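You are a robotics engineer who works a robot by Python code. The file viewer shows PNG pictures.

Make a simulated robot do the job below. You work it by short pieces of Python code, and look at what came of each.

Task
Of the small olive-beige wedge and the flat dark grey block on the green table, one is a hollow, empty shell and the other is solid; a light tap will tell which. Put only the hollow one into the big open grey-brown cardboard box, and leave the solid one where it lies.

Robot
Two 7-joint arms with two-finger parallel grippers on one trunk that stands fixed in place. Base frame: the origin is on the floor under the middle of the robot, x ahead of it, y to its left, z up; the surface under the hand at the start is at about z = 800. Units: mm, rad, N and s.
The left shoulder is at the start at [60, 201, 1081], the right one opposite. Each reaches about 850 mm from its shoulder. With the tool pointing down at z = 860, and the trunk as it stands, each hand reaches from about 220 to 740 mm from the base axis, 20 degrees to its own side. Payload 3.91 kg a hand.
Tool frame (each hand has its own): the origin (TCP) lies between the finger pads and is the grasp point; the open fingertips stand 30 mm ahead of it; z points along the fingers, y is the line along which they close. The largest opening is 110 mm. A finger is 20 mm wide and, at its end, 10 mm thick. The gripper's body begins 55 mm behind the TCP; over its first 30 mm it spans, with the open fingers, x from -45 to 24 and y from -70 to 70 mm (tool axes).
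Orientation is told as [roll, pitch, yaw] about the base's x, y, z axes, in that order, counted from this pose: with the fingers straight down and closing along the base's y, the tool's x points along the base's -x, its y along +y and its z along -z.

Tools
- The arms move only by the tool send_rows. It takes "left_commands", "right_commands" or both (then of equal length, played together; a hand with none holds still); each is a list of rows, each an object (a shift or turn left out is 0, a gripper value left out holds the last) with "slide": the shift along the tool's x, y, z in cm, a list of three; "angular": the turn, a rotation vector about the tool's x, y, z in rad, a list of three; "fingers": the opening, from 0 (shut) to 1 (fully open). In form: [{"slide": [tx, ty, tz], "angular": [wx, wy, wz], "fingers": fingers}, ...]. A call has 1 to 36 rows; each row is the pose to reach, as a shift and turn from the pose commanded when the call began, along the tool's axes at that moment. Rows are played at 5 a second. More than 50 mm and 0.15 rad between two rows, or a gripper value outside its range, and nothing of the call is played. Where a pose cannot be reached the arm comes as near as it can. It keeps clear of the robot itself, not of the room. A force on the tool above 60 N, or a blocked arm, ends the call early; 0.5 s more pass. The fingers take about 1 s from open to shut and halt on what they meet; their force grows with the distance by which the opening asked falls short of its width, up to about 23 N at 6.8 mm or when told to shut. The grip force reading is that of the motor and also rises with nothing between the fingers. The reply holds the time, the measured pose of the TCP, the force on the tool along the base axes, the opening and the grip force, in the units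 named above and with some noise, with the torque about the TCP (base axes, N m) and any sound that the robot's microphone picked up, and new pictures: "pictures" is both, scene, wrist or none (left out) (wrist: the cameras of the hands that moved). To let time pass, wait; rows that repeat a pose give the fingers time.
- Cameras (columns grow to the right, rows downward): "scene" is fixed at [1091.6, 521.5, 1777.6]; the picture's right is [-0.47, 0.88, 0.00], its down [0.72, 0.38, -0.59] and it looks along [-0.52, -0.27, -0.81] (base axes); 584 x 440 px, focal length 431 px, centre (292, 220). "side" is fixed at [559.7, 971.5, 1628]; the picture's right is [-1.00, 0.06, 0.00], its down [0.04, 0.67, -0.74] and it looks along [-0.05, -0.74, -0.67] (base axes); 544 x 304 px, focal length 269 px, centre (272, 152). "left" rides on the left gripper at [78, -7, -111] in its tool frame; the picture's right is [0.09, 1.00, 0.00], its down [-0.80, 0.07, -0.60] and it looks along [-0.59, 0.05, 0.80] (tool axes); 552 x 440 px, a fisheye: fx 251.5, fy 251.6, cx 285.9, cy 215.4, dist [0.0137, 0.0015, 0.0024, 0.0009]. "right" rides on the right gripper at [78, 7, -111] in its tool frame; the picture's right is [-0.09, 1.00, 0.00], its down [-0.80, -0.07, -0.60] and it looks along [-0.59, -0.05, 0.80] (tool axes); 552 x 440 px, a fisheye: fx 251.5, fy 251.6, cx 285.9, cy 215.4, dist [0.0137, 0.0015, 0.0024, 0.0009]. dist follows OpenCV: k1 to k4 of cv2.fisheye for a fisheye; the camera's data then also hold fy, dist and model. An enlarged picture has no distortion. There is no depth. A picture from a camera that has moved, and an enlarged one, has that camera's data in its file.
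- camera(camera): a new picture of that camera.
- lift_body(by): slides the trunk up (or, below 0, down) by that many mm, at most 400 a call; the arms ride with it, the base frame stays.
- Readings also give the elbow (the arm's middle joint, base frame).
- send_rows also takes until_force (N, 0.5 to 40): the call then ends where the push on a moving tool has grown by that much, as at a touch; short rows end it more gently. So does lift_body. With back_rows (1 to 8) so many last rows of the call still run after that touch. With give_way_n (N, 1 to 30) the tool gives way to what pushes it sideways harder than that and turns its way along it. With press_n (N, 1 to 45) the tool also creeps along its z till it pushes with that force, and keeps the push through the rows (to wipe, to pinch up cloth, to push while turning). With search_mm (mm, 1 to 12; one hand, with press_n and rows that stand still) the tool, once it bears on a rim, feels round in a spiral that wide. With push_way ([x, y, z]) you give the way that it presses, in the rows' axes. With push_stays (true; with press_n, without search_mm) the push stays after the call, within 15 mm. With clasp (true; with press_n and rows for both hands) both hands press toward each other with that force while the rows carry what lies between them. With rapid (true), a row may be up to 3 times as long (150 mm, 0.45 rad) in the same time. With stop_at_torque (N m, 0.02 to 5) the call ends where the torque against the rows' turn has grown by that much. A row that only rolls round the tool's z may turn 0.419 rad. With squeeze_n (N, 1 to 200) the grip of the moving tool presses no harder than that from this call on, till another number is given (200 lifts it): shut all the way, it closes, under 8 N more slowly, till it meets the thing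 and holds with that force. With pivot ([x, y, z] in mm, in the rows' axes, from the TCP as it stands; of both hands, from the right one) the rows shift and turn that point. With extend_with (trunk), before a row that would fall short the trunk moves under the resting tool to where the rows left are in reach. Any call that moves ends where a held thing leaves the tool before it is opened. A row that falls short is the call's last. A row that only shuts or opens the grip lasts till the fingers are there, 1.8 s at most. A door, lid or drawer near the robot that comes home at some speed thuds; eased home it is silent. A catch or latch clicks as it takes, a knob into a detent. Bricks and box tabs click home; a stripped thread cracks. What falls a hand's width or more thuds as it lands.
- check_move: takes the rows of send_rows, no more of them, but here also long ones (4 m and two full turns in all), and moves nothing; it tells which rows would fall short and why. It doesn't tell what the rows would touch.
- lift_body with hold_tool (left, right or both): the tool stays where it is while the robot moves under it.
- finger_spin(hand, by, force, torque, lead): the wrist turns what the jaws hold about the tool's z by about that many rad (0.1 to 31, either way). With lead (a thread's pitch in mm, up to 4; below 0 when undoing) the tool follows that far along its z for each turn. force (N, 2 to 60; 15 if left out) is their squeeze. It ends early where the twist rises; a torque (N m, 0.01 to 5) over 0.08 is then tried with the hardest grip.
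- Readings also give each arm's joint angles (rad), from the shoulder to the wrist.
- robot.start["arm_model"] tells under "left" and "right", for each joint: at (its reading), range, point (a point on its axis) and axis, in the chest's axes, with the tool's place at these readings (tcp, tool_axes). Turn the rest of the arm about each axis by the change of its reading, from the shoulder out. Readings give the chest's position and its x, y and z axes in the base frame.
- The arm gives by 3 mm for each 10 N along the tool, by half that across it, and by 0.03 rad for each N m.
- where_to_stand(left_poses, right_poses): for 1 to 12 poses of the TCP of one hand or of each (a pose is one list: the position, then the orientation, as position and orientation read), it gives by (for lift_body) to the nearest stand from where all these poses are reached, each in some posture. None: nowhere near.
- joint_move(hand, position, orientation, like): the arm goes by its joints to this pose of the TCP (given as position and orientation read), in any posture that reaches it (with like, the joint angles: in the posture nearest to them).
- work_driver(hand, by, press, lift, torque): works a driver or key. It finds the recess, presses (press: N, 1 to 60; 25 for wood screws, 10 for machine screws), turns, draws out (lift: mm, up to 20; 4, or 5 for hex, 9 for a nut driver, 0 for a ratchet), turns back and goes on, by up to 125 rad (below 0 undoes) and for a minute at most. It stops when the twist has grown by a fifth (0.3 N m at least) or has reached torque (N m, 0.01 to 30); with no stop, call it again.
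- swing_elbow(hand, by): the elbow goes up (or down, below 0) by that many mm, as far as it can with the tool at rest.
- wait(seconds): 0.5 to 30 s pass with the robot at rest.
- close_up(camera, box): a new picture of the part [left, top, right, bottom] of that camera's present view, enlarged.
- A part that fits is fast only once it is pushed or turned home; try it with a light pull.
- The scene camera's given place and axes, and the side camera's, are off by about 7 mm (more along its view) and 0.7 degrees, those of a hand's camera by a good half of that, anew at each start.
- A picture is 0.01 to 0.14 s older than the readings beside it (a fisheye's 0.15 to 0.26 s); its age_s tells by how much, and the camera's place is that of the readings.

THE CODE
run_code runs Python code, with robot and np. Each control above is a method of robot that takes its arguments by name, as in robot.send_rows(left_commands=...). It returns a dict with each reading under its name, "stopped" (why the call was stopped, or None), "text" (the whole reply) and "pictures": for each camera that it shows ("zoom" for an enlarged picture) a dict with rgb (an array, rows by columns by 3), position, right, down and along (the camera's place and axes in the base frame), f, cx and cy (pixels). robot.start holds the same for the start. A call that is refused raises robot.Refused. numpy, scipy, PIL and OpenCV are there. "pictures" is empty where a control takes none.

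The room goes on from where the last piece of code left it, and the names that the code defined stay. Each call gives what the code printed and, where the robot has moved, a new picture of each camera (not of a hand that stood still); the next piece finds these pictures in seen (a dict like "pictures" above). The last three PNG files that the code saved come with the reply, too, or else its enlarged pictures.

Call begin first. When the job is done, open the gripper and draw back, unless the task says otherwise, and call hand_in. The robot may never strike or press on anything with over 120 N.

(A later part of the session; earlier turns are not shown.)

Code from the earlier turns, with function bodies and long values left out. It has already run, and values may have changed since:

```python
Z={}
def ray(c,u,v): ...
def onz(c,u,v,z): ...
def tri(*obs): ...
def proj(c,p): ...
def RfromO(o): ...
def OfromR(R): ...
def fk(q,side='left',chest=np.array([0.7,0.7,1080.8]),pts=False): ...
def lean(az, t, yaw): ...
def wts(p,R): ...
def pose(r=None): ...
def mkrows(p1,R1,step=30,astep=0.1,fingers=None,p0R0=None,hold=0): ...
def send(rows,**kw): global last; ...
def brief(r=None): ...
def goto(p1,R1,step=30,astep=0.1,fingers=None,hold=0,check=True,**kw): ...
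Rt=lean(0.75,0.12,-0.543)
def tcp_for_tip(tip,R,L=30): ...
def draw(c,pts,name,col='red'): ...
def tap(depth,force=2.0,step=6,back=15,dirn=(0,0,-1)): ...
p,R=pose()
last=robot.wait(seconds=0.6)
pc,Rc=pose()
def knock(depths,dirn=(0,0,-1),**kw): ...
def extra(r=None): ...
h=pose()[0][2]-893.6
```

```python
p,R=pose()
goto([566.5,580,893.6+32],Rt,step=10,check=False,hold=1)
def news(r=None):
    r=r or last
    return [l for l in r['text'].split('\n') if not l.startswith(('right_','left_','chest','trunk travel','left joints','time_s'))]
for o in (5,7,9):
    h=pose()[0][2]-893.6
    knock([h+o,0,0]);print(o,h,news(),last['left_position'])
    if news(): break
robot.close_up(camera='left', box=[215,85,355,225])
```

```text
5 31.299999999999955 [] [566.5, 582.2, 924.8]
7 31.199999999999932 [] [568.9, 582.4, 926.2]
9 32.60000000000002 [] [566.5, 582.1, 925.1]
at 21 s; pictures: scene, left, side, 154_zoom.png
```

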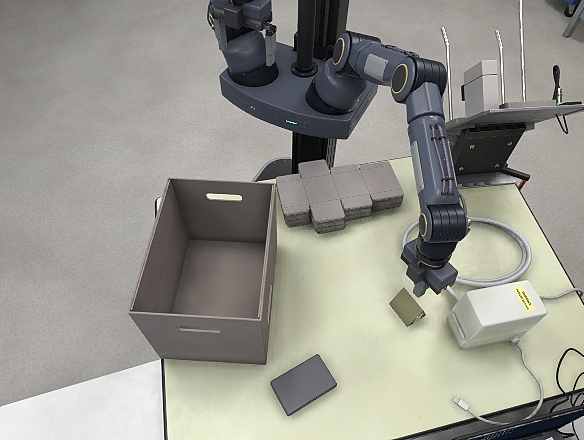

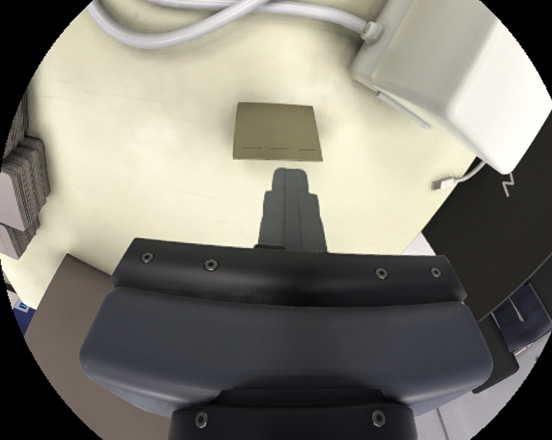

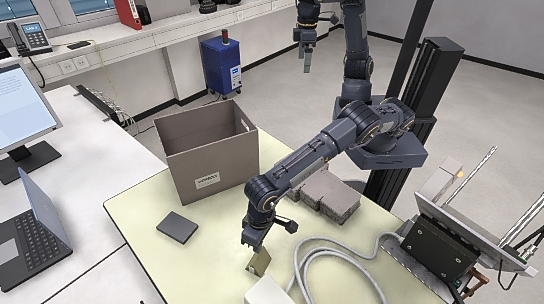

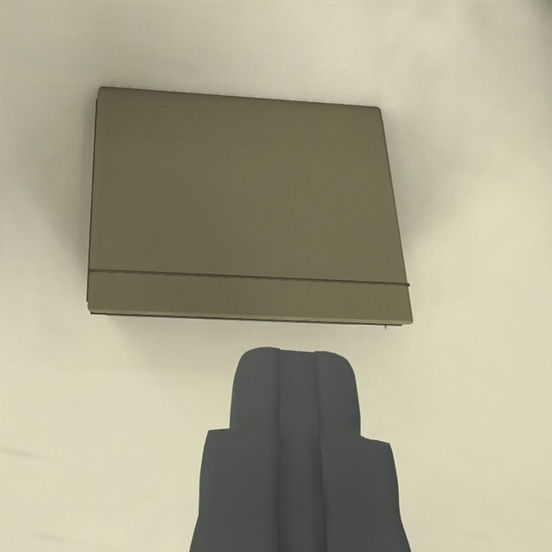

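```python
print(last['text'])
h=pose()[0][2]-893.6
knock([h+12,h-8],until_force=6,back_rows=1);print(last['text'])
```

```text
time_s: 20.9
left_position: [566.5, 582.1, 925.1]
left_orientation: [0.113, -0.026, -0.543]
left_wrist_force: [-0.9, -0.9, -0.6]
left_wrist_torque: [0.04, -0.01, 0.0]
left_opening: 0.0
left_grip_force: 18.0
left_joint angles: [0.585, 0.941, -0.002, 0.721, -0.333, 1.18, -1.061]
left_elbow: [292.1, 413.0, 1214.6]
right_position: [374.3, 48.2, 1239.4]
right_orientation: [-0.002, 0.003, 0.0]
right_wrist_force: [-0.4, 0.3, -0.6]
right_wrist_torque: [0.02, -0.02, -0.01]
right_opening: 110.2
right_grip_force: 0.1
right_joint angles: [-0.888, 0.51, -0.058, 1.18, -0.206, 1.714, 0.831]
right_elbow: [165.5, -186.6, 1403.7]
left joints allow a turn about the tool's z of: [2.094, -4.363]
trunk travel left (down, up): [-525.0, 65.0]
chest position: [2.8, 1.3, 1080.1]
chest axes: [[1.0, 0.0, -0.0022], [0.0, 1.0, -0.0016], [0.0022, 0.0016, 1.0]]
time_s: 23.9
left_position: [565.7, 581.4, 912.2]
left_orientation: [0.113, -0.026, -0.543]
left_wrist_force: [-0.8, 0.3, 0.0]
left_wrist_torque: [0.02, -0.03, -0.02]
left_opening: 0.0
left_grip_force: 17.7
left_joint angles: [0.59, 0.958, -0.005, 0.73, -0.333, 1.152, -1.059]
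left_elbow: [291.0, 417.9, 1212.0]
right_position: [373.8, 47.8, 1239.6]
right_orientation: [-0.002, 0.003, 0.0]
right_wrist_force: [0.5, 0.2, 0.5]
right_wrist_torque: [0.0, 0.0, -0.02]
right_opening: 110.2
right_grip_force: 0.1
right_joint angles: [-0.888, 0.508, -0.058, 1.18, -0.206, 1.714, 0.831]
right_elbow: [165.5, -186.6, 1403.7]
left joints allow a turn about the tool's z of: [2.094, -4.363]
a touch in row 1; it went on from row 2
trunk travel left (down, up): [-525.0, 65.0]
chest position: [2.6, 1.1, 1080.1]
chest axes: [[1.0, 0.0, -0.0019], [0.0, 1.0, -0.0013], [0.0019, 0.0013, 1.0]]
at 24 s; pictures: scene, left, side
```

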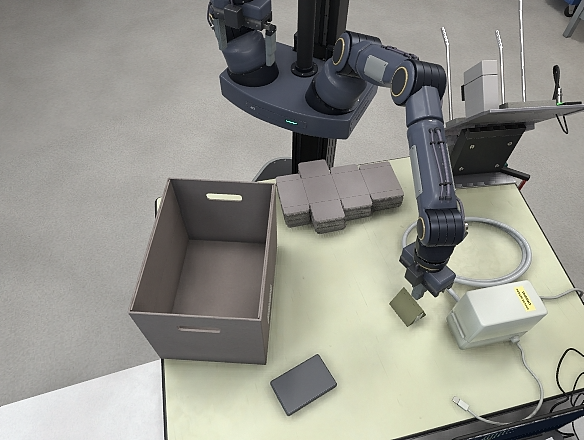

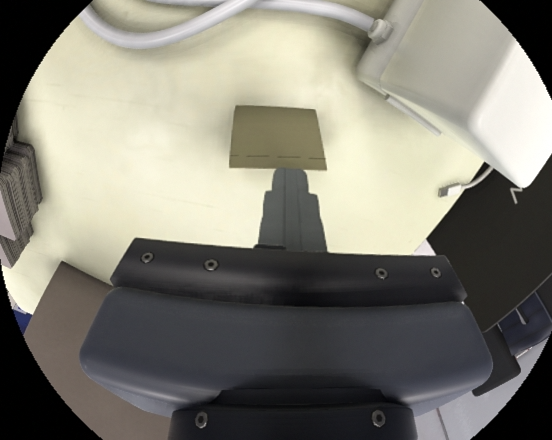

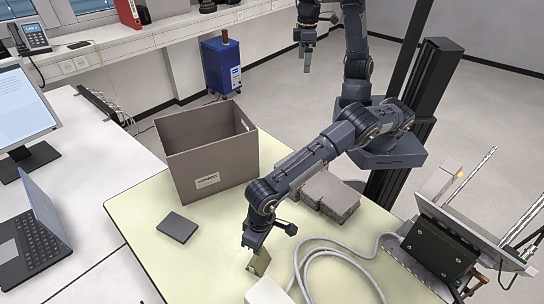

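```python
goto([567,579.5,893.6+38],Rt,step=10,check=False,hold=1)
h=pose()[0][2]-893.6
knock([h+7,h+7,h-20,h-20]);print(last['text'])
```

```text
time_s: 25.8
left_position: [568.6, 576.9, 913.5]
left_orientation: [0.117, -0.039, -0.552]
left_wrist_force: [0.5, 0.2, -0.5]
left_wrist_torque: [0.02, -0.01, -0.01]
left_opening: 0.0
left_grip_force: 18.2
left_joint angles: [0.586, 0.955, -0.002, 0.733, -0.326, 1.147, -1.066]
left_elbow: [291.5, 413.2, 1212.5]
right_position: [373.9, 47.9, 1239.6]
right_orientation: [-0.002, 0.003, 0.0]
right_wrist_force: [0.2, 0.1, -0.5]
right_wrist_torque: [-0.01, 0.0, 0.03]
right_opening: 110.2
right_grip_force: 0.0
right_joint angles: [-0.888, 0.508, -0.058, 1.18, -0.206, 1.714, 0.831]
right_elbow: [165.5, -186.6, 1403.7]
left joints allow a turn about the tool's z of: [2.094, -4.363]
trunk travel left (down, up): [-525.0, 65.0]
chest position: [2.6, 1.1, 1080.1]
chest axes: [[1.0, 0.0, -0.002], [0.0, 1.0, -0.0014], [0.002, 0.0014, 1.0]]
at 26 s; pictures: scene, left, side
```

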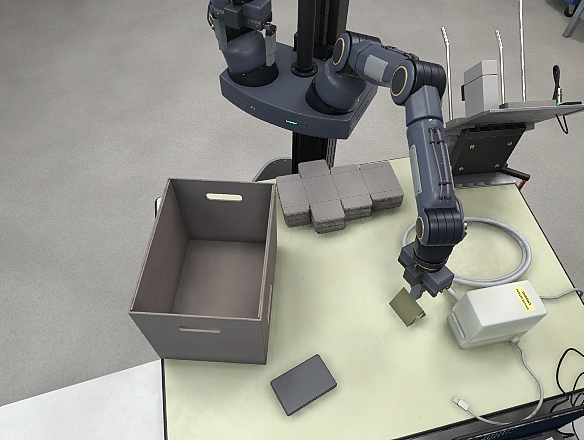

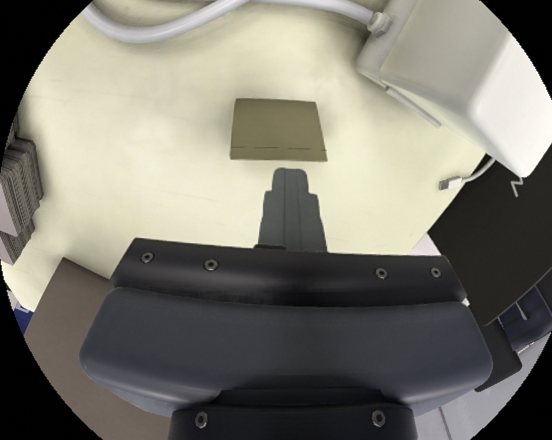

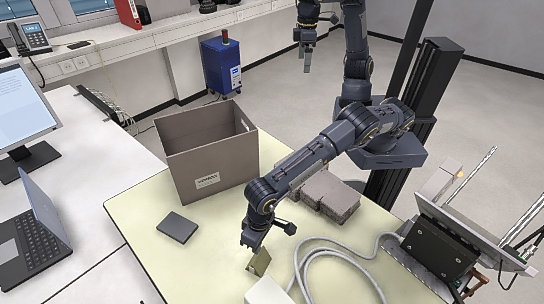

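```python
e=np.array([0.517,0.856,0]);e/=np.linalg.norm(e)
Rs=lean(np.arctan2(e[1],e[0]),0.2,-0.543)
endR=np.array([549.7,552.7,0])
tip=endR-e*24+[0,0,885]
goto(tcp_for_tip(tip,Rs),Rs,step=20)
tip[2]=820
goto(tcp_for_tip(tip,Rs),Rs,step=8,until_force=3);brief()
last=robot.wait(seconds=3);brief()
Z['n0']=robot.close_up(camera='scene', box=[380,275,440,335])['pictures']['zoom']
Z['n0l']=robot.close_up(camera='left', box=[260,95,440,255])['pictures']['zoom']
```

```text
check: every row is in reach
check: every row is in reach
time_s: 30.3
left_position: [534.0, 526.2, 847.7]
left_orientation: [0.198, 0.001, -0.543]
left_wrist_force: [-1.1, -0.3, 0.4]
left_wrist_torque: [0.01, 0.02, -0.01]
left_opening: 0.0
left_grip_force: 18.1
left_joint angles: [0.497, 0.869, -0.11, 1.199, -0.442, 0.747, -0.838]
left_elbow: [285.5, 391.3, 1242.8]
left joints allow a turn about the tool's z of: [2.443, -4.538]
chest position: [2.7, 1.0, 1080.2]
time_s: 33.3
left_position: [534.1, 526.2, 848.0]
left_orientation: [0.198, 0.001, -0.543]
left_wrist_force: [0.6, 0.5, -0.5]
left_mean force: [-0.06, -0.03, 0.08]
left_wrist_torque: [-0.01, 0.01, -0.01]
left_opening: 0.0
left_grip_force: 18.8
left_joint angles: [0.497, 0.869, -0.11, 1.199, -0.442, 0.749, -0.838]
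left_elbow: [284.2, 391.9, 1245.1]
chest position: [2.6, 1.0, 1080.2]
at 33 s; pictures: scene, left, side, 166_zoom.png, 167_zoom.png
```

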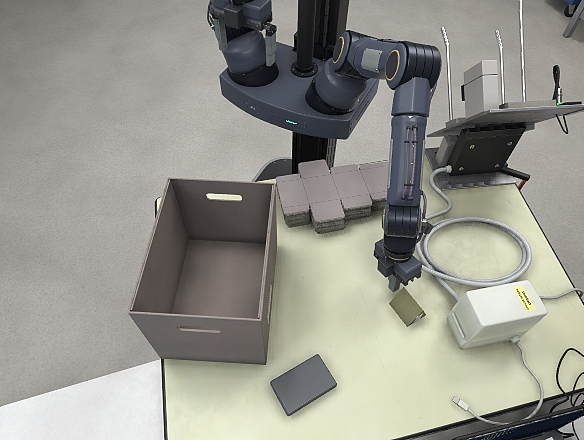

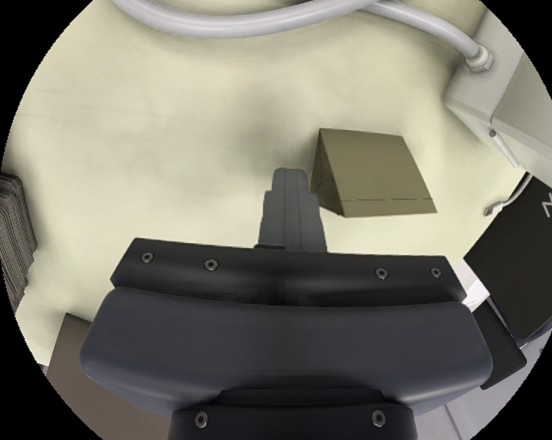

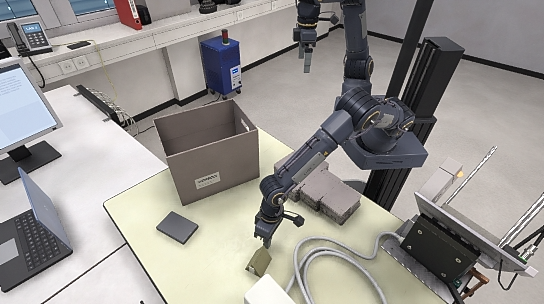

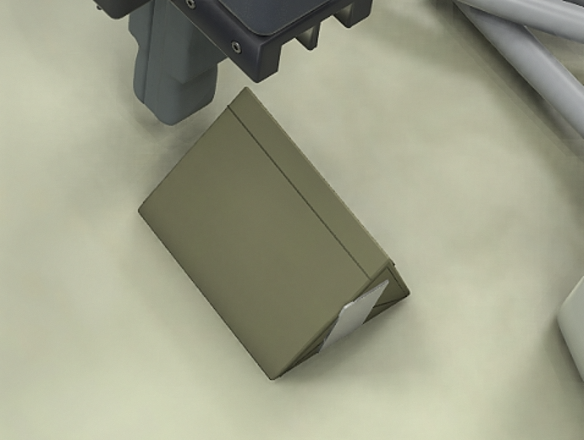

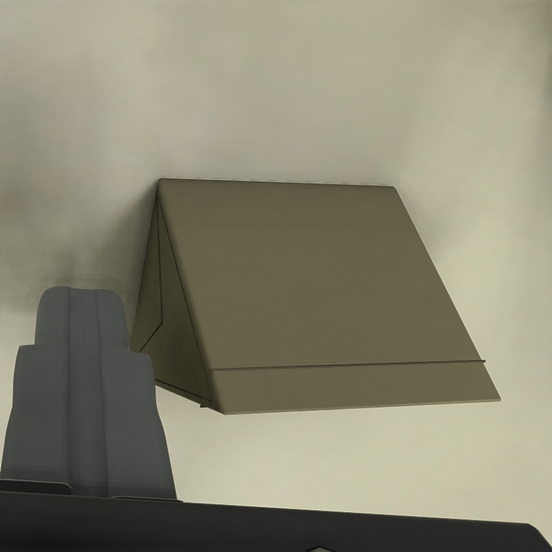

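```python
p_before=pose()[0]
knock([20],dirn=e,until_force=0.7);brief();print(last['stopped'])
last=robot.wait(seconds=3);brief()
print('went',(pose()[0]-p_before)@e)
Z['n1']=robot.close_up(camera='scene', box=[380,275,440,335])['pictures']['zoom']
Z['n1l']=robot.close_up(camera='left', box=[260,95,440,255])['pictures']['zoom']
```

```text
time_s: 34.5
left_position: [543.2, 542.3, 848.2]
left_orientation: [0.197, 0.001, -0.543]
left_wrist_force: [0.4, -0.2, 0.0]
left_wrist_torque: [0.01, 0.02, -0.01]
left_opening: 0.0
left_grip_force: 17.8
left_joint angles: [0.525, 0.906, -0.093, 1.105, -0.426, 0.796, -0.881]
left_elbow: [291.5, 399.1, 1230.7]
left joints allow a turn about the tool's z of: [2.269, -4.538]
chest position: [2.7, 1.1, 1080.2]
None
time_s: 37.5
left_position: [543.1, 542.4, 848.2]
left_orientation: [0.198, 0.001, -0.543]
left_wrist_force: [-0.5, 0.8, 0.6]
left_mean force: [0.01, 0.02, 0.05]
left_wrist_torque: [0.0, 0.04, -0.03]
left_opening: 0.0
left_grip_force: 18.0
left_joint angles: [0.525, 0.906, -0.093, 1.107, -0.428, 0.794, -0.88]
left_elbow: [291.5, 399.1, 1230.7]
chest position: [2.7, 1.0, 1080.2]
went 18.519968501840523
at 37 s; pictures: scene, left, side, 171_zoom.png, 172_zoom.png
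```

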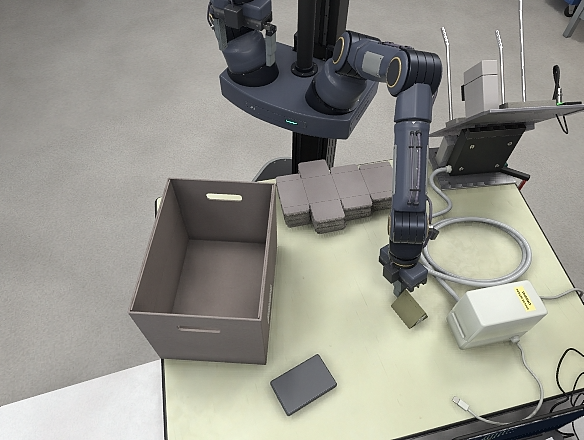

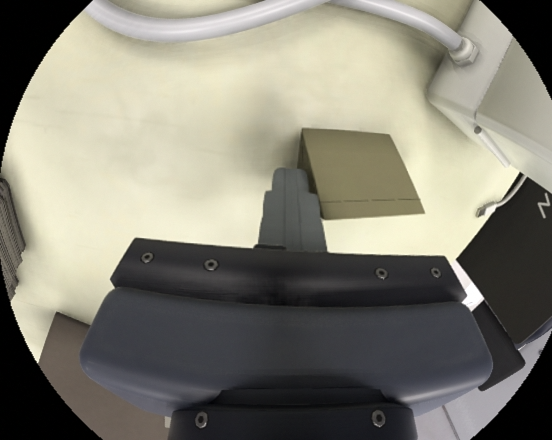

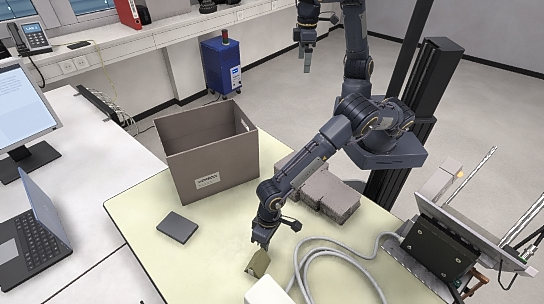

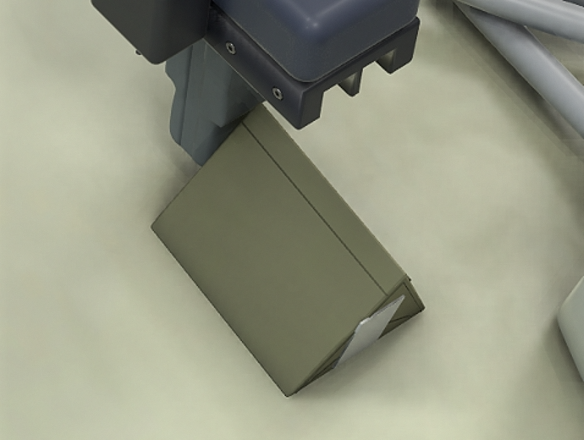

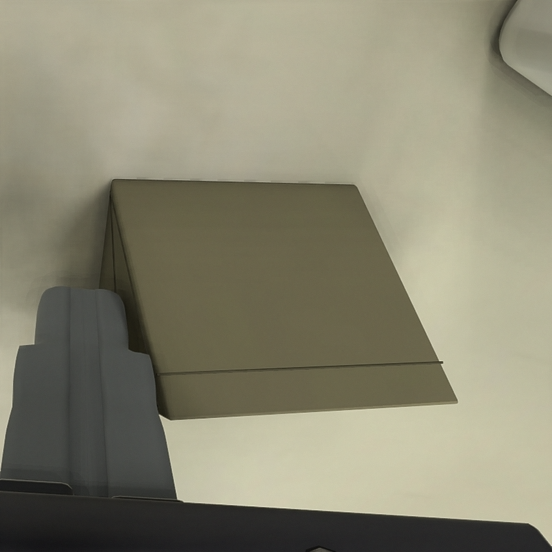

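```python
p,R=pose()
goto(p-e*15,R,step=8,check=False)
p,R=pose()
goto(p+[0,0,110],R,step=25)
Rb=lean(0.2,0.55,0.2)
goto([660,455,960],Rb,step=20,hold=2);brief()
c=robot.camera(camera='left')['pictures']['left']
u,v=proj(c,[845,435,815]);print(u,v)
Z['k1']=robot.close_up(camera='left', box=[int(u-80),int(v-64),int(u+80),int(v+64)])['pictures']['zoom']
```

```text
check: every row is in reach
check: every row is in reach
time_s: 41.9
left_position: [660.6, 458.5, 961.3]
left_orientation: [-0.005, -0.547, 0.202]
left_wrist_force: [-1.1, -0.4, 0.5]
left_mean force: [0.81, -0.25, -0.15]
left_wrist_torque: [0.01, 0.02, -0.03]
left_opening: 0.0
left_grip_force: 17.9
left_joint angles: [0.319, 0.789, -0.126, 1.127, -0.161, 0.559, -0.168]
left_elbow: [287.3, 350.5, 1280.9]
left joints allow a turn about the tool's z of: [3.316, -3.84]
chest position: [2.7, 0.8, 1080.2]
241.06567365487132 162.48343508161878
at 42 s; pictures: scene, left, side, 180_zoom.png
```

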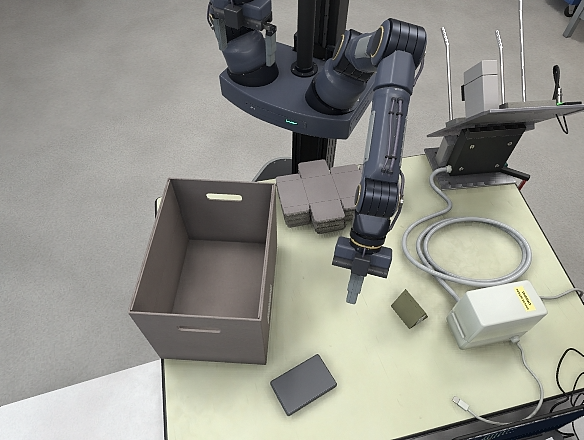

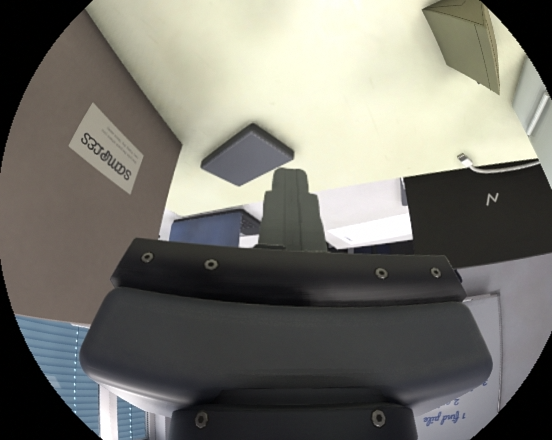

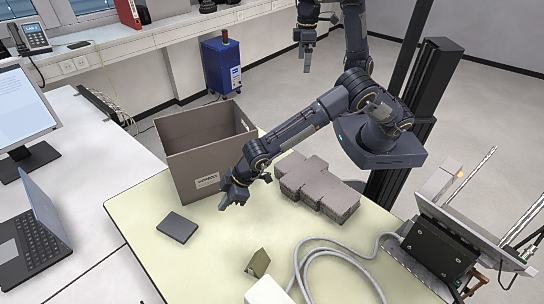

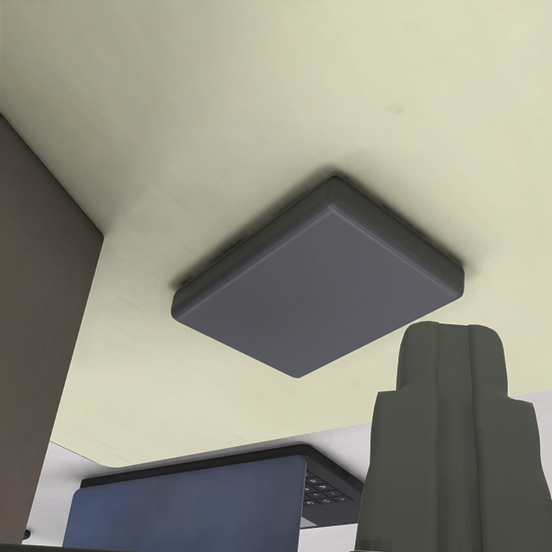

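```python
k1=Z['k1']
print('near bottom',onz(k1,336,174,802))
for n,uv in dict(near=(333,204),left=(464,291),far=(297,377),right=(172,315)).items():
    print(n,onz(k1,*uv,818))
print('box corner bottom',onz(k1,104,236,802), onz(k1,0,113,802))
Rk=lean(0.2,0.78,0.2)
for tip in ([800,435,850],[800,435,812],[810,435,812]):
    print(tip,robot.check_move(left_commands=mkrows(tcp_for_tip(tip,Rk),Rk,step=20))['text'])
```

```text
near bottom [771.3 438.8 802. ]
near [769.8 439.  818. ]
left [805.9 502.8 818. ]
far [913.  440.1 818. ]
right [872.  375.9 818. ]
box corner bottom [842.5 345.4 802. ] [780.9 317.3 802. ]
[800, 435, 850] every row is in reach
[800, 435, 812] every row is in reach
[810, 435, 812] every row is in reach
at 42 s; pictures: scene, side
```

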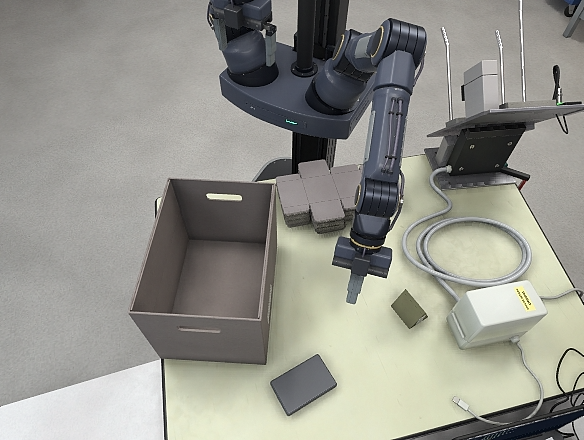

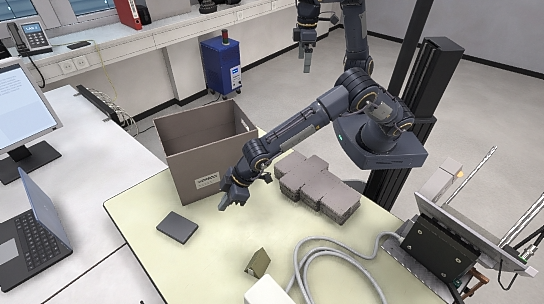

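```python
goto(tcp_for_tip([806,442,858],Rk),Rk,step=15,hold=1);print(news(),last['left_position'])
knock([44],until_force=3);brief()
last=robot.wait(seconds=0.5);brief()
zc_b=pose()[0][2]
robot.close_up(camera='side', box=[150,170,260,250])
knock([-25]);print(news(),last['left_position'])
```

```text
check: every row is in reach
[] [786.6, 436.3, 879.2]
time_s: 46.9
left_position: [785.4, 438.3, 847.3]
left_orientation: [0.007, -0.776, 0.195]
left_wrist_force: [0.2, 0.1, 0.5]
left_wrist_torque: [0.04, -0.06, 0.04]
left_opening: 0.0
left_grip_force: 18.6
left_joint angles: [0.342, 1.319, -0.093, 0.56, -0.147, 0.374, -0.159]
left_elbow: [368.0, 332.8, 1124.4]
left joints allow a turn about the tool's z of: [3.142, -3.665]
chest position: [3.1, 0.3, 1080.6]
stopped in row 1 (left hand): the force on the tool changed by as much as was asked; the commanded pose now lies on the row's line, as far along as the tool got
time_s: 47.4
left_position: [785.4, 438.3, 847.7]
left_orientation: [0.007, -0.776, 0.195]
left_wrist_force: [0.3, -0.3, 0.1]
left_mean force: [0.21, -0.15, 0.25]
left_wrist_torque: [-0.02, -0.01, 0.01]
left_opening: 0.0
left_grip_force: 17.6
left_joint angles: [0.342, 1.319, -0.093, 0.56, -0.147, 0.374, -0.157]
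left_elbow: [369.4, 333.9, 1124.0]
chest position: [3.1, 0.3, 1080.7]
[] [785.3, 438.3, 871.9]
at 48 s; pictures: scene, left, side, 190_zoom.png
```

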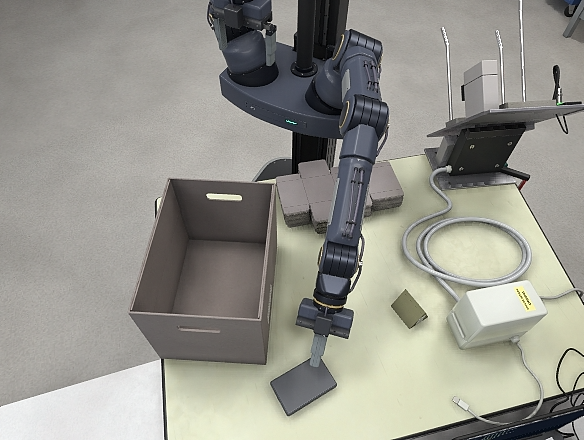

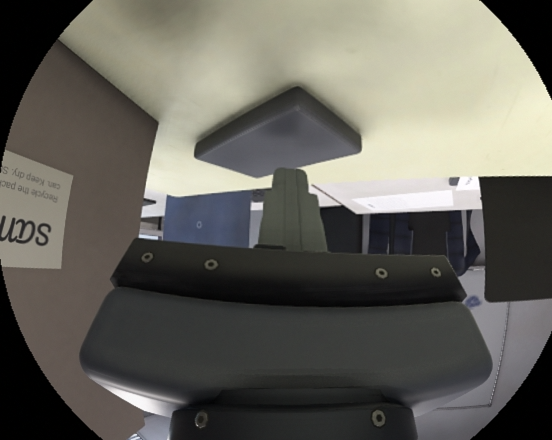

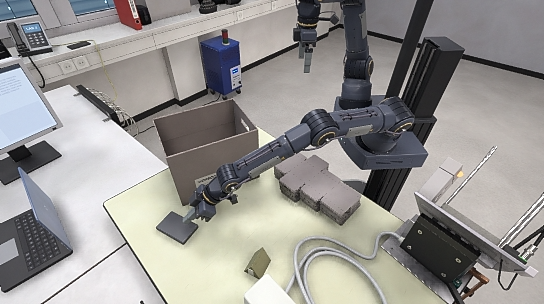

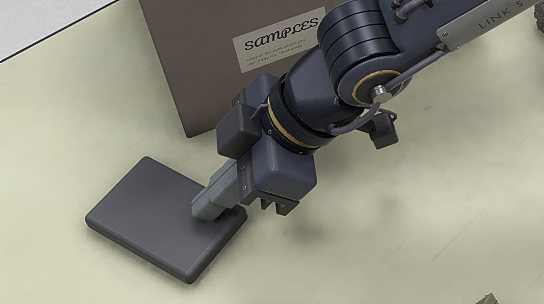

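```python
for o in (3,6):
    h=pose()[0][2]-847.3
    knock([h+o,h+o,0,0]);print(o,h,news(),last['left_position'],[k for k in last if k not in robot.start])
    if news(): break
```

```text
3 24.600000000000023 [] [785.7, 438.3, 872.0] ["left joints allow a turn about the tool's z of"]
6 24.700000000000045 [] [786.9, 434.6, 869.6] ["left joints allow a turn about the tool's z of"]
at 51 s; pictures: scene, left, side
```

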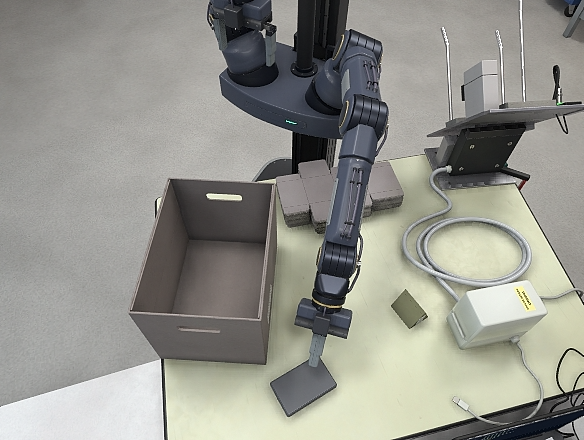

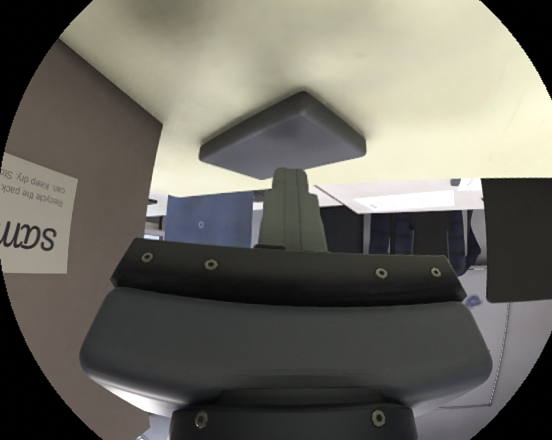

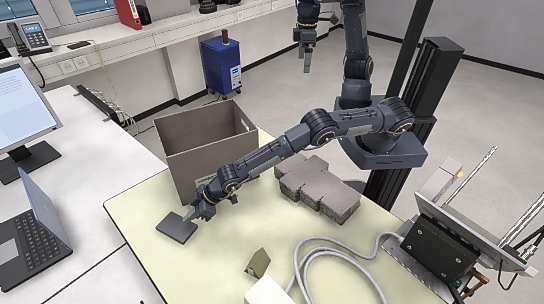

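```python
Rn=lean(0.15,0.5,0.1)
p,R=pose()
goto(tcp_for_tip([742,440,850],Rn),Rn,step=12,astep=0.06,hold=1)
knock([46],until_force=1.5);brief()
p,R=pose();print('tip centre',p+R[:,2]*30)
knock([-3.5]);
last=robot.wait(seconds=3);brief()
Z['m0']=robot.close_up(camera='scene', box=[255,335,355,425])['pictures']['zoom']
Z['m0l']=robot.close_up(camera='left', box=[200,100,380,240])['pictures']['zoom']
```

```text
check: every row is in reach
time_s: 54.5
left_position: [728.1, 440.5, 831.9]
left_orientation: [0.026, -0.5, 0.087]
left_wrist_force: [0.2, -0.3, -0.4]
left_wrist_torque: [-0.02, -0.01, -0.02]
left_opening: 0.0
left_grip_force: 18.5
left_joint angles: [0.361, 1.23, -0.082, 0.668, -0.162, 0.628, -0.26]
left_elbow: [358.1, 346.7, 1148.6]
left joints allow a turn about the tool's z of: [2.967, -3.665]
chest position: [3.0, 0.4, 1080.7]
tip centre [742.4 442.5 805.6]
time_s: 58.0
left_position: [728.3, 438.4, 835.7]
left_orientation: [0.026, -0.5, 0.087]
left_wrist_force: [0.8, 0.7, -0.3]
left_mean force: [-0.02, 0.06, -0.09]
left_wrist_torque: [0.02, 0.05, -0.02]
left_opening: 0.0
left_grip_force: 18.1
left_joint angles: [0.36, 1.225, -0.082, 0.67, -0.162, 0.634, -0.258]
left_elbow: [356.9, 344.9, 1148.3]
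chest position: [3.0, 0.4, 1080.7]
at 58 s; pictures: scene, left, side, 201_zoom.png, 202_zoom.png
```

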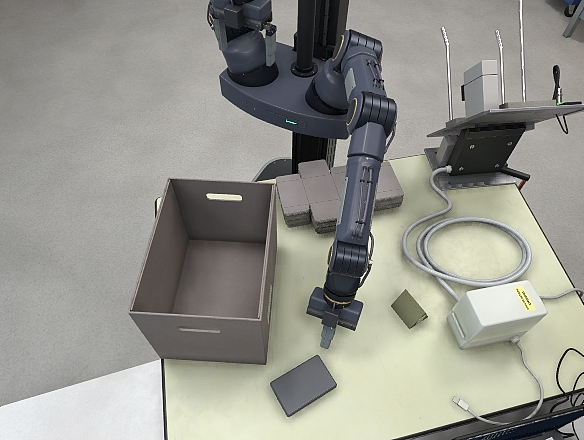

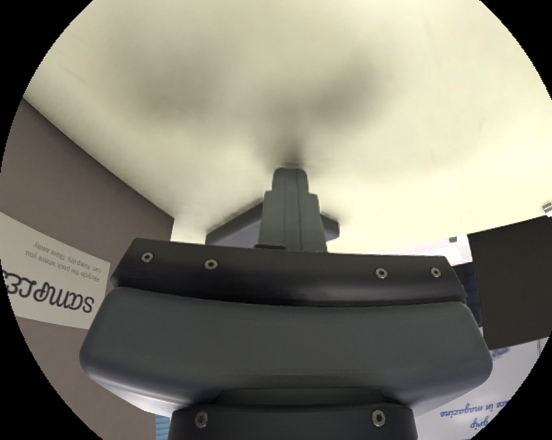

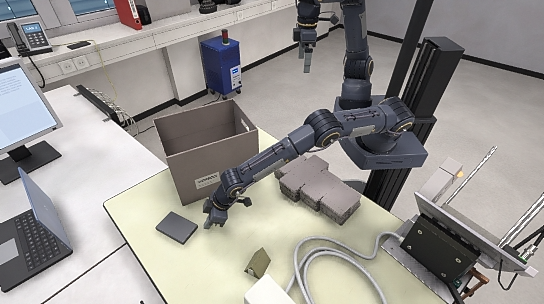

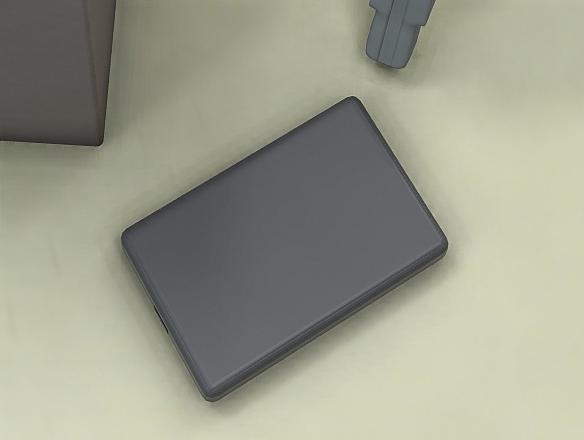

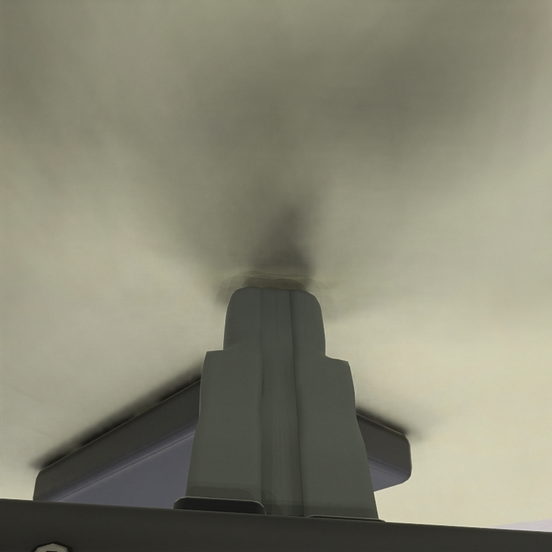

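```python
p_before=pose()[0]
knock([28],dirn=(1,0,0),until_force=0.7);brief()
last=robot.wait(seconds=3);brief()
print('went',(pose()[0]-p_before))
Z['m1']=robot.close_up(camera='scene', box=[255,335,355,425])['pictures']['zoom']
```

```text
time_s: 59.7
left_position: [746.9, 439.2, 834.8]
left_orientation: [0.026, -0.5, 0.087]
left_wrist_force: [-0.2, -0.1, -0.1]
left_wrist_torque: [-0.02, -0.03, 0.02]
left_opening: 0.0
left_grip_force: 18.0
left_joint angles: [0.358, 1.323, -0.075, 0.468, -0.157, 0.74, -0.267]
left_elbow: [368.9, 338.1, 1120.8]
left joints allow a turn about the tool's z of: [2.793, -3.491]
chest position: [3.0, 0.3, 1080.7]
stopped in row 1 (left hand): the force on the tool changed by as much as was asked; the commanded pose now lies on the row's line, as far along as the tool got
time_s: 62.7
left_position: [747.1, 439.3, 835.1]
left_orientation: [0.026, -0.5, 0.087]
left_wrist_force: [0.6, -0.3, 0.2]
left_mean force: [-0.02, 0.07, 0.16]
left_wrist_torque: [0.02, -0.01, 0.05]
left_opening: 0.0
left_grip_force: 18.0
left_joint angles: [0.358, 1.323, -0.075, 0.466, -0.157, 0.74, -0.267]
left_elbow: [368.9, 338.1, 1120.8]
chest position: [3.1, 0.3, 1080.7]
went [18.8  0.9 -0.6]
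at 63 s; pictures: scene, left, side, 206_zoom.png
```

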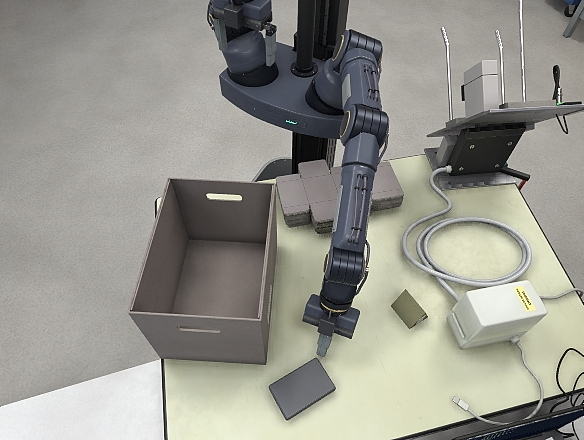

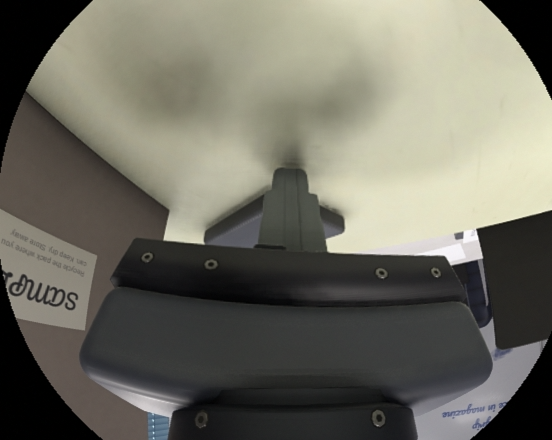

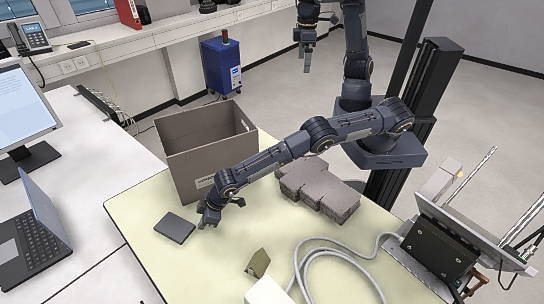

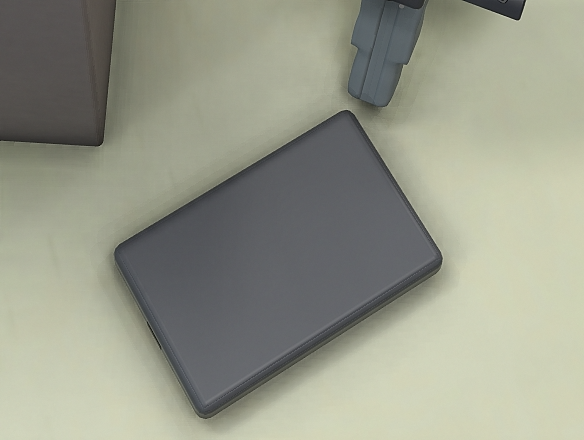

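```python
p_before=pose()[0]
knock(list(np.arange(1,10)*1.0)+[9.0]*10,dirn=(1,0,0));brief()
last=robot.wait(seconds=3);brief()
print('went',(pose()[0]-p_before))
Z['m2']=robot.close_up(camera='scene', box=[255,335,355,425])['pictures']['zoom']
```

```text
time_s: 66.6
left_position: [756.7, 440.6, 835.1]
left_orientation: [0.026, -0.5, 0.087]
left_wrist_force: [-0.9, 1.0, 0.6]
left_mean force: [-0.22, -0.08, -0.2]
left_wrist_torque: [0.03, 0.01, -0.01]
left_opening: 0.0
left_grip_force: 18.2
left_joint angles: [0.361, 1.384, -0.07, 0.335, -0.154, 0.81, -0.278]
left_elbow: [371.8, 331.6, 1099.6]
left joints allow a turn about the tool's z of: [2.793, -3.316]
chest position: [3.1, 0.3, 1080.7]
time_s: 69.6
left_position: [756.7, 440.6, 835.1]
left_orientation: [0.026, -0.5, 0.087]
left_wrist_force: [-0.4, -0.2, 0.2]
left_mean force: [-0.32, -0.02, 0.08]
left_wrist_torque: [0.03, 0.04, 0.01]
left_opening: 0.0
left_grip_force: 18.6
left_joint angles: [0.361, 1.384, -0.07, 0.335, -0.154, 0.81, -0.278]
left_elbow: [371.8, 331.6, 1099.6]
chest position: [3.1, 0.3, 1080.7]
went [9.6 1.3 0. ]
at 70 s; pictures: scene, left, side, 210_zoom.png
```

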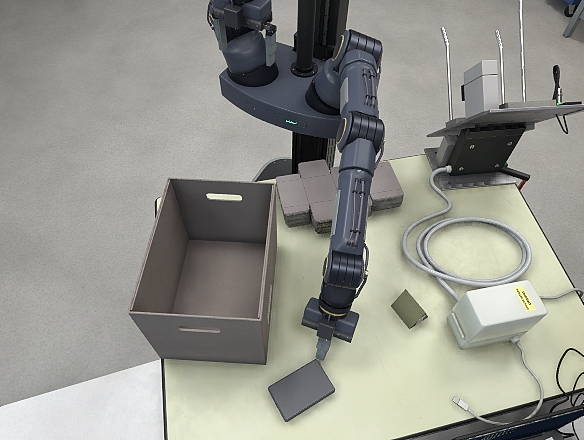

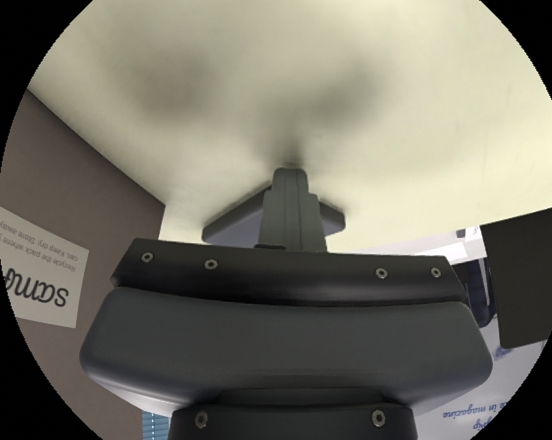

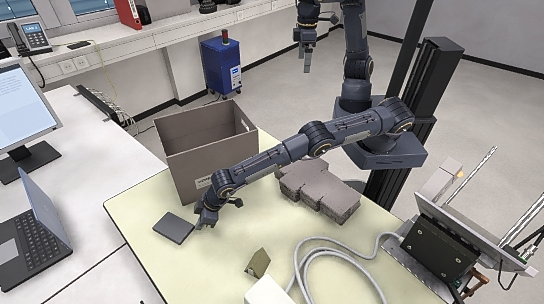

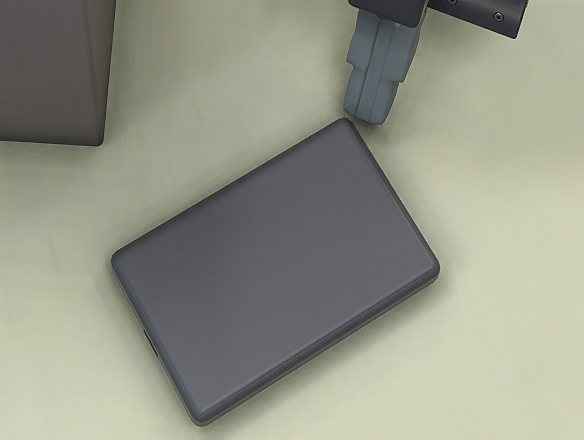

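```python
p,R=pose()
goto(p+[-12,0,2],R,step=6,check=False)
p,R=pose()
goto(p+[0,0,35],R,step=12,check=False)
goto(tcp_for_tip([814,440,842],Rk),Rk,step=12,astep=0.06,hold=1)
p,R=pose()
goto(p+[0,0,-22],R,step=2,check=False,until_force=2);print(last['stopped'],last['left_position'],last['left_wrist_force'])
p,R=pose()
dn=R.T@np.array([0,0,-1.]);bk=R.T@np.array([-1.,0,0])
rows=[{'slide':[0,0,0]}]*5+[{'slide':[float(x) for x in bk*s/10]} for s in np.linspace(1.4,11.2,8)]+[{'slide':[float(x) for x in bk*1.12]}]*2
send(rows,press_n=4,push_way=[float(x) for x in dn]);brief()
knock([-25]);print(news(),last['left_position'])
Z['m3']=robot.close_up(camera='scene', box=[255,335,355,425])['pictures']['zoom']
```

```text
check: every row is in reach
stopped in row 10 (left hand): the force on the tool changed by as much as was asked; the commanded pose now lies on the row's line, as far along as the tool got [792.0, 436.2, 845.9] [0.4, -0.2, 1.6]
time_s: 78.9
left_position: [781.1, 435.0, 846.3]
left_orientation: [0.002, -0.784, 0.198]
left_wrist_force: [1.8, 0.0, 4.0]
left_mean force: [1.78, 0.56, 3.89]
left_wrist_torque: [0.0, -0.08, -0.03]
left_opening: 0.0
left_grip_force: 18.5
left_joint angles: [0.339, 1.295, -0.094, 0.623, -0.147, 0.33, -0.152]
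left_elbow: [370.1, 334.0, 1129.3]
left joints allow a turn about the tool's z of: [3.316, -3.665]
chest position: [2.8, 0.1, 1080.7]
[] [779.1, 436.0, 869.5]
at 80 s; pictures: scene, left, side, 219_zoom.png
```

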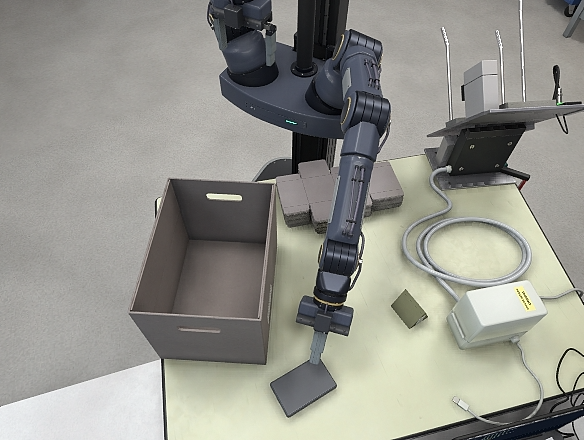

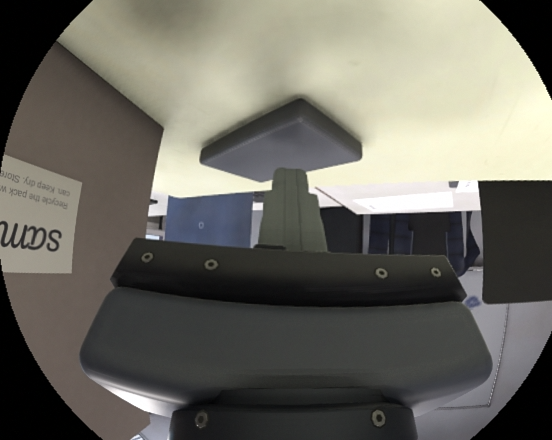

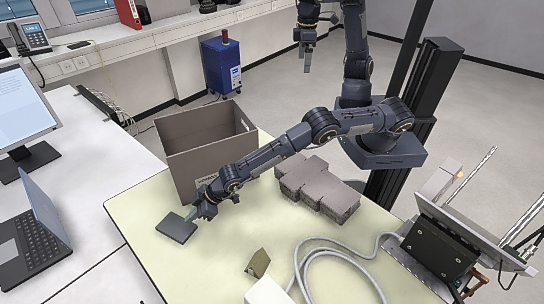

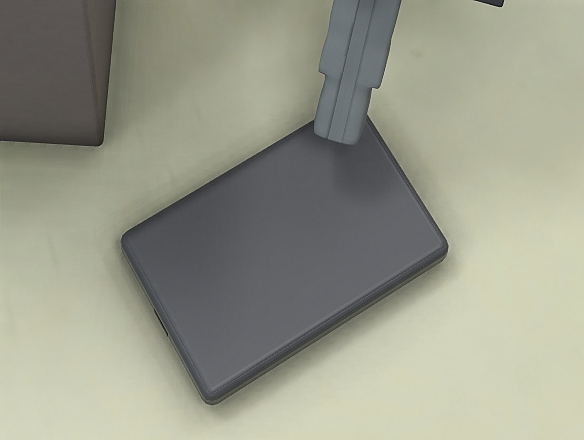

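```python
p,R=pose()
goto(p+[-30,0,50],R,step=20)
goto([640,480,965],lean(0.3,0.4,0.0),step=25)
goto([560,555,960],lean(0.62,0.2,-0.543),step=25,hold=2);print(news(),last['left_position'])
Z['q1']=robot.close_up(camera='left', box=[240,0,552,250])['pictures']['zoom']
Z['q2']=robot.close_up(camera='scene', box=[380,250,560,370])['pictures']['zoom']
Z['q3']=robot.close_up(camera='side', box=[220,230,320,304])['pictures']['zoom']
```

```text
check: every row is in reach
check: every row is in reach
check: every row is in reach
[] [557.3, 555.7, 959.3]
at 84 s; pictures: scene, left, side, 227_zoom.png, 228_zoom.png, 229_zoom.png
```

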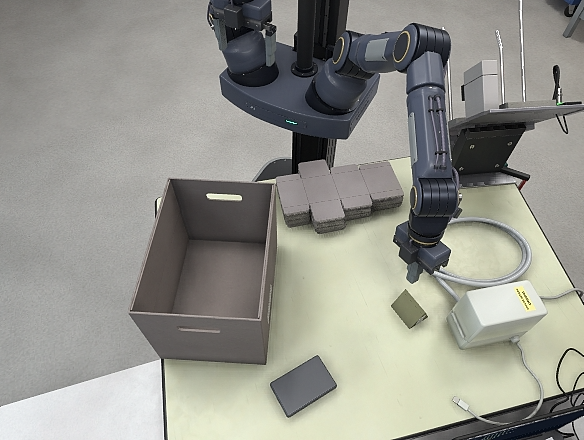

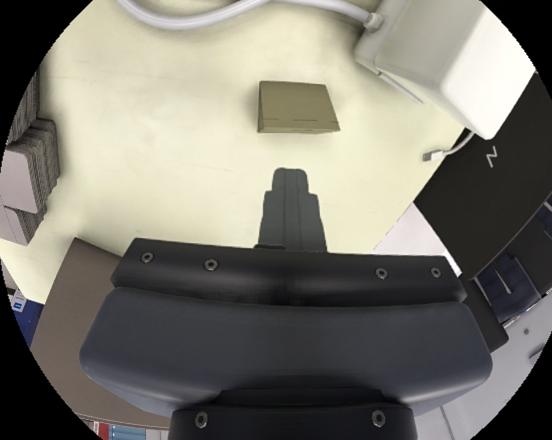

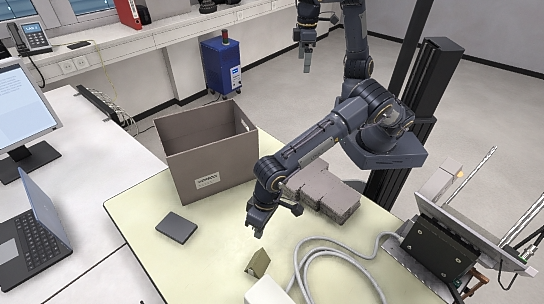

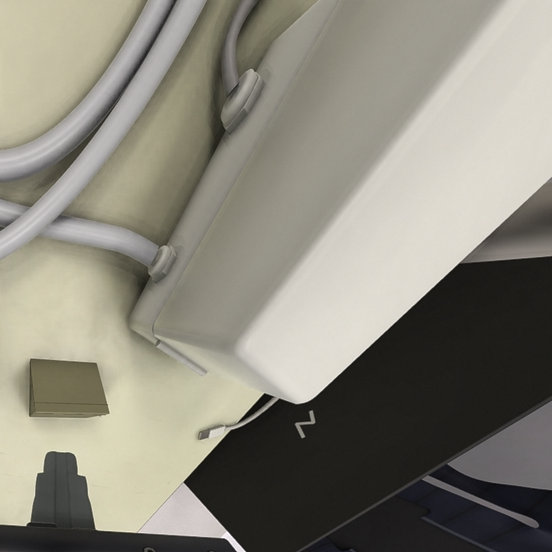

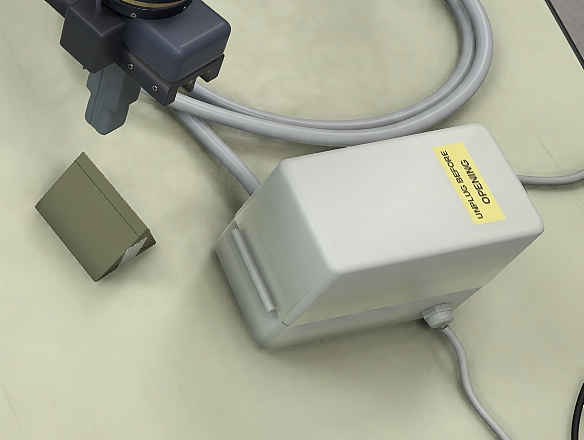

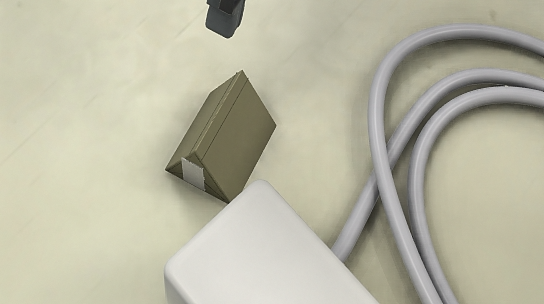

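```python
q1,q2,q3=Z['q1'],Z['q2'],Z['q3']
print('dev bottom',onz(q1,132,326,800))
print('dev top near',tri((q1,243,346),(q2,284,162),(q3,260,183)))
print('dev top far',tri((q1,300,400),(q2,334,272),(q3,167,268)))
Z['w4']=robot.close_up(camera='left', box=[240,60,360,156])['pictures']['zoom']
print('ridge',onz(q1,33,413,861),onz(q1,108,413,861))
print('base',onz(q1,31,359,800),onz(q1,97,362,800))
```

```text
dev bottom [544.9 674.9 800. ]
dev top near (array([546.4, 668.3, 937.7]), [10.2, 8.4, 7.4])
dev top far (array([604.5, 715. , 933.9]), [9.7, 6.9, 6.3])
ridge [548.2 555.6 861. ] [582.5 616.4 861. ]
base [524.3 573.7 800. ] [558.3 633.4 800. ]
at 84 s; pictures: 231_zoom.png
```

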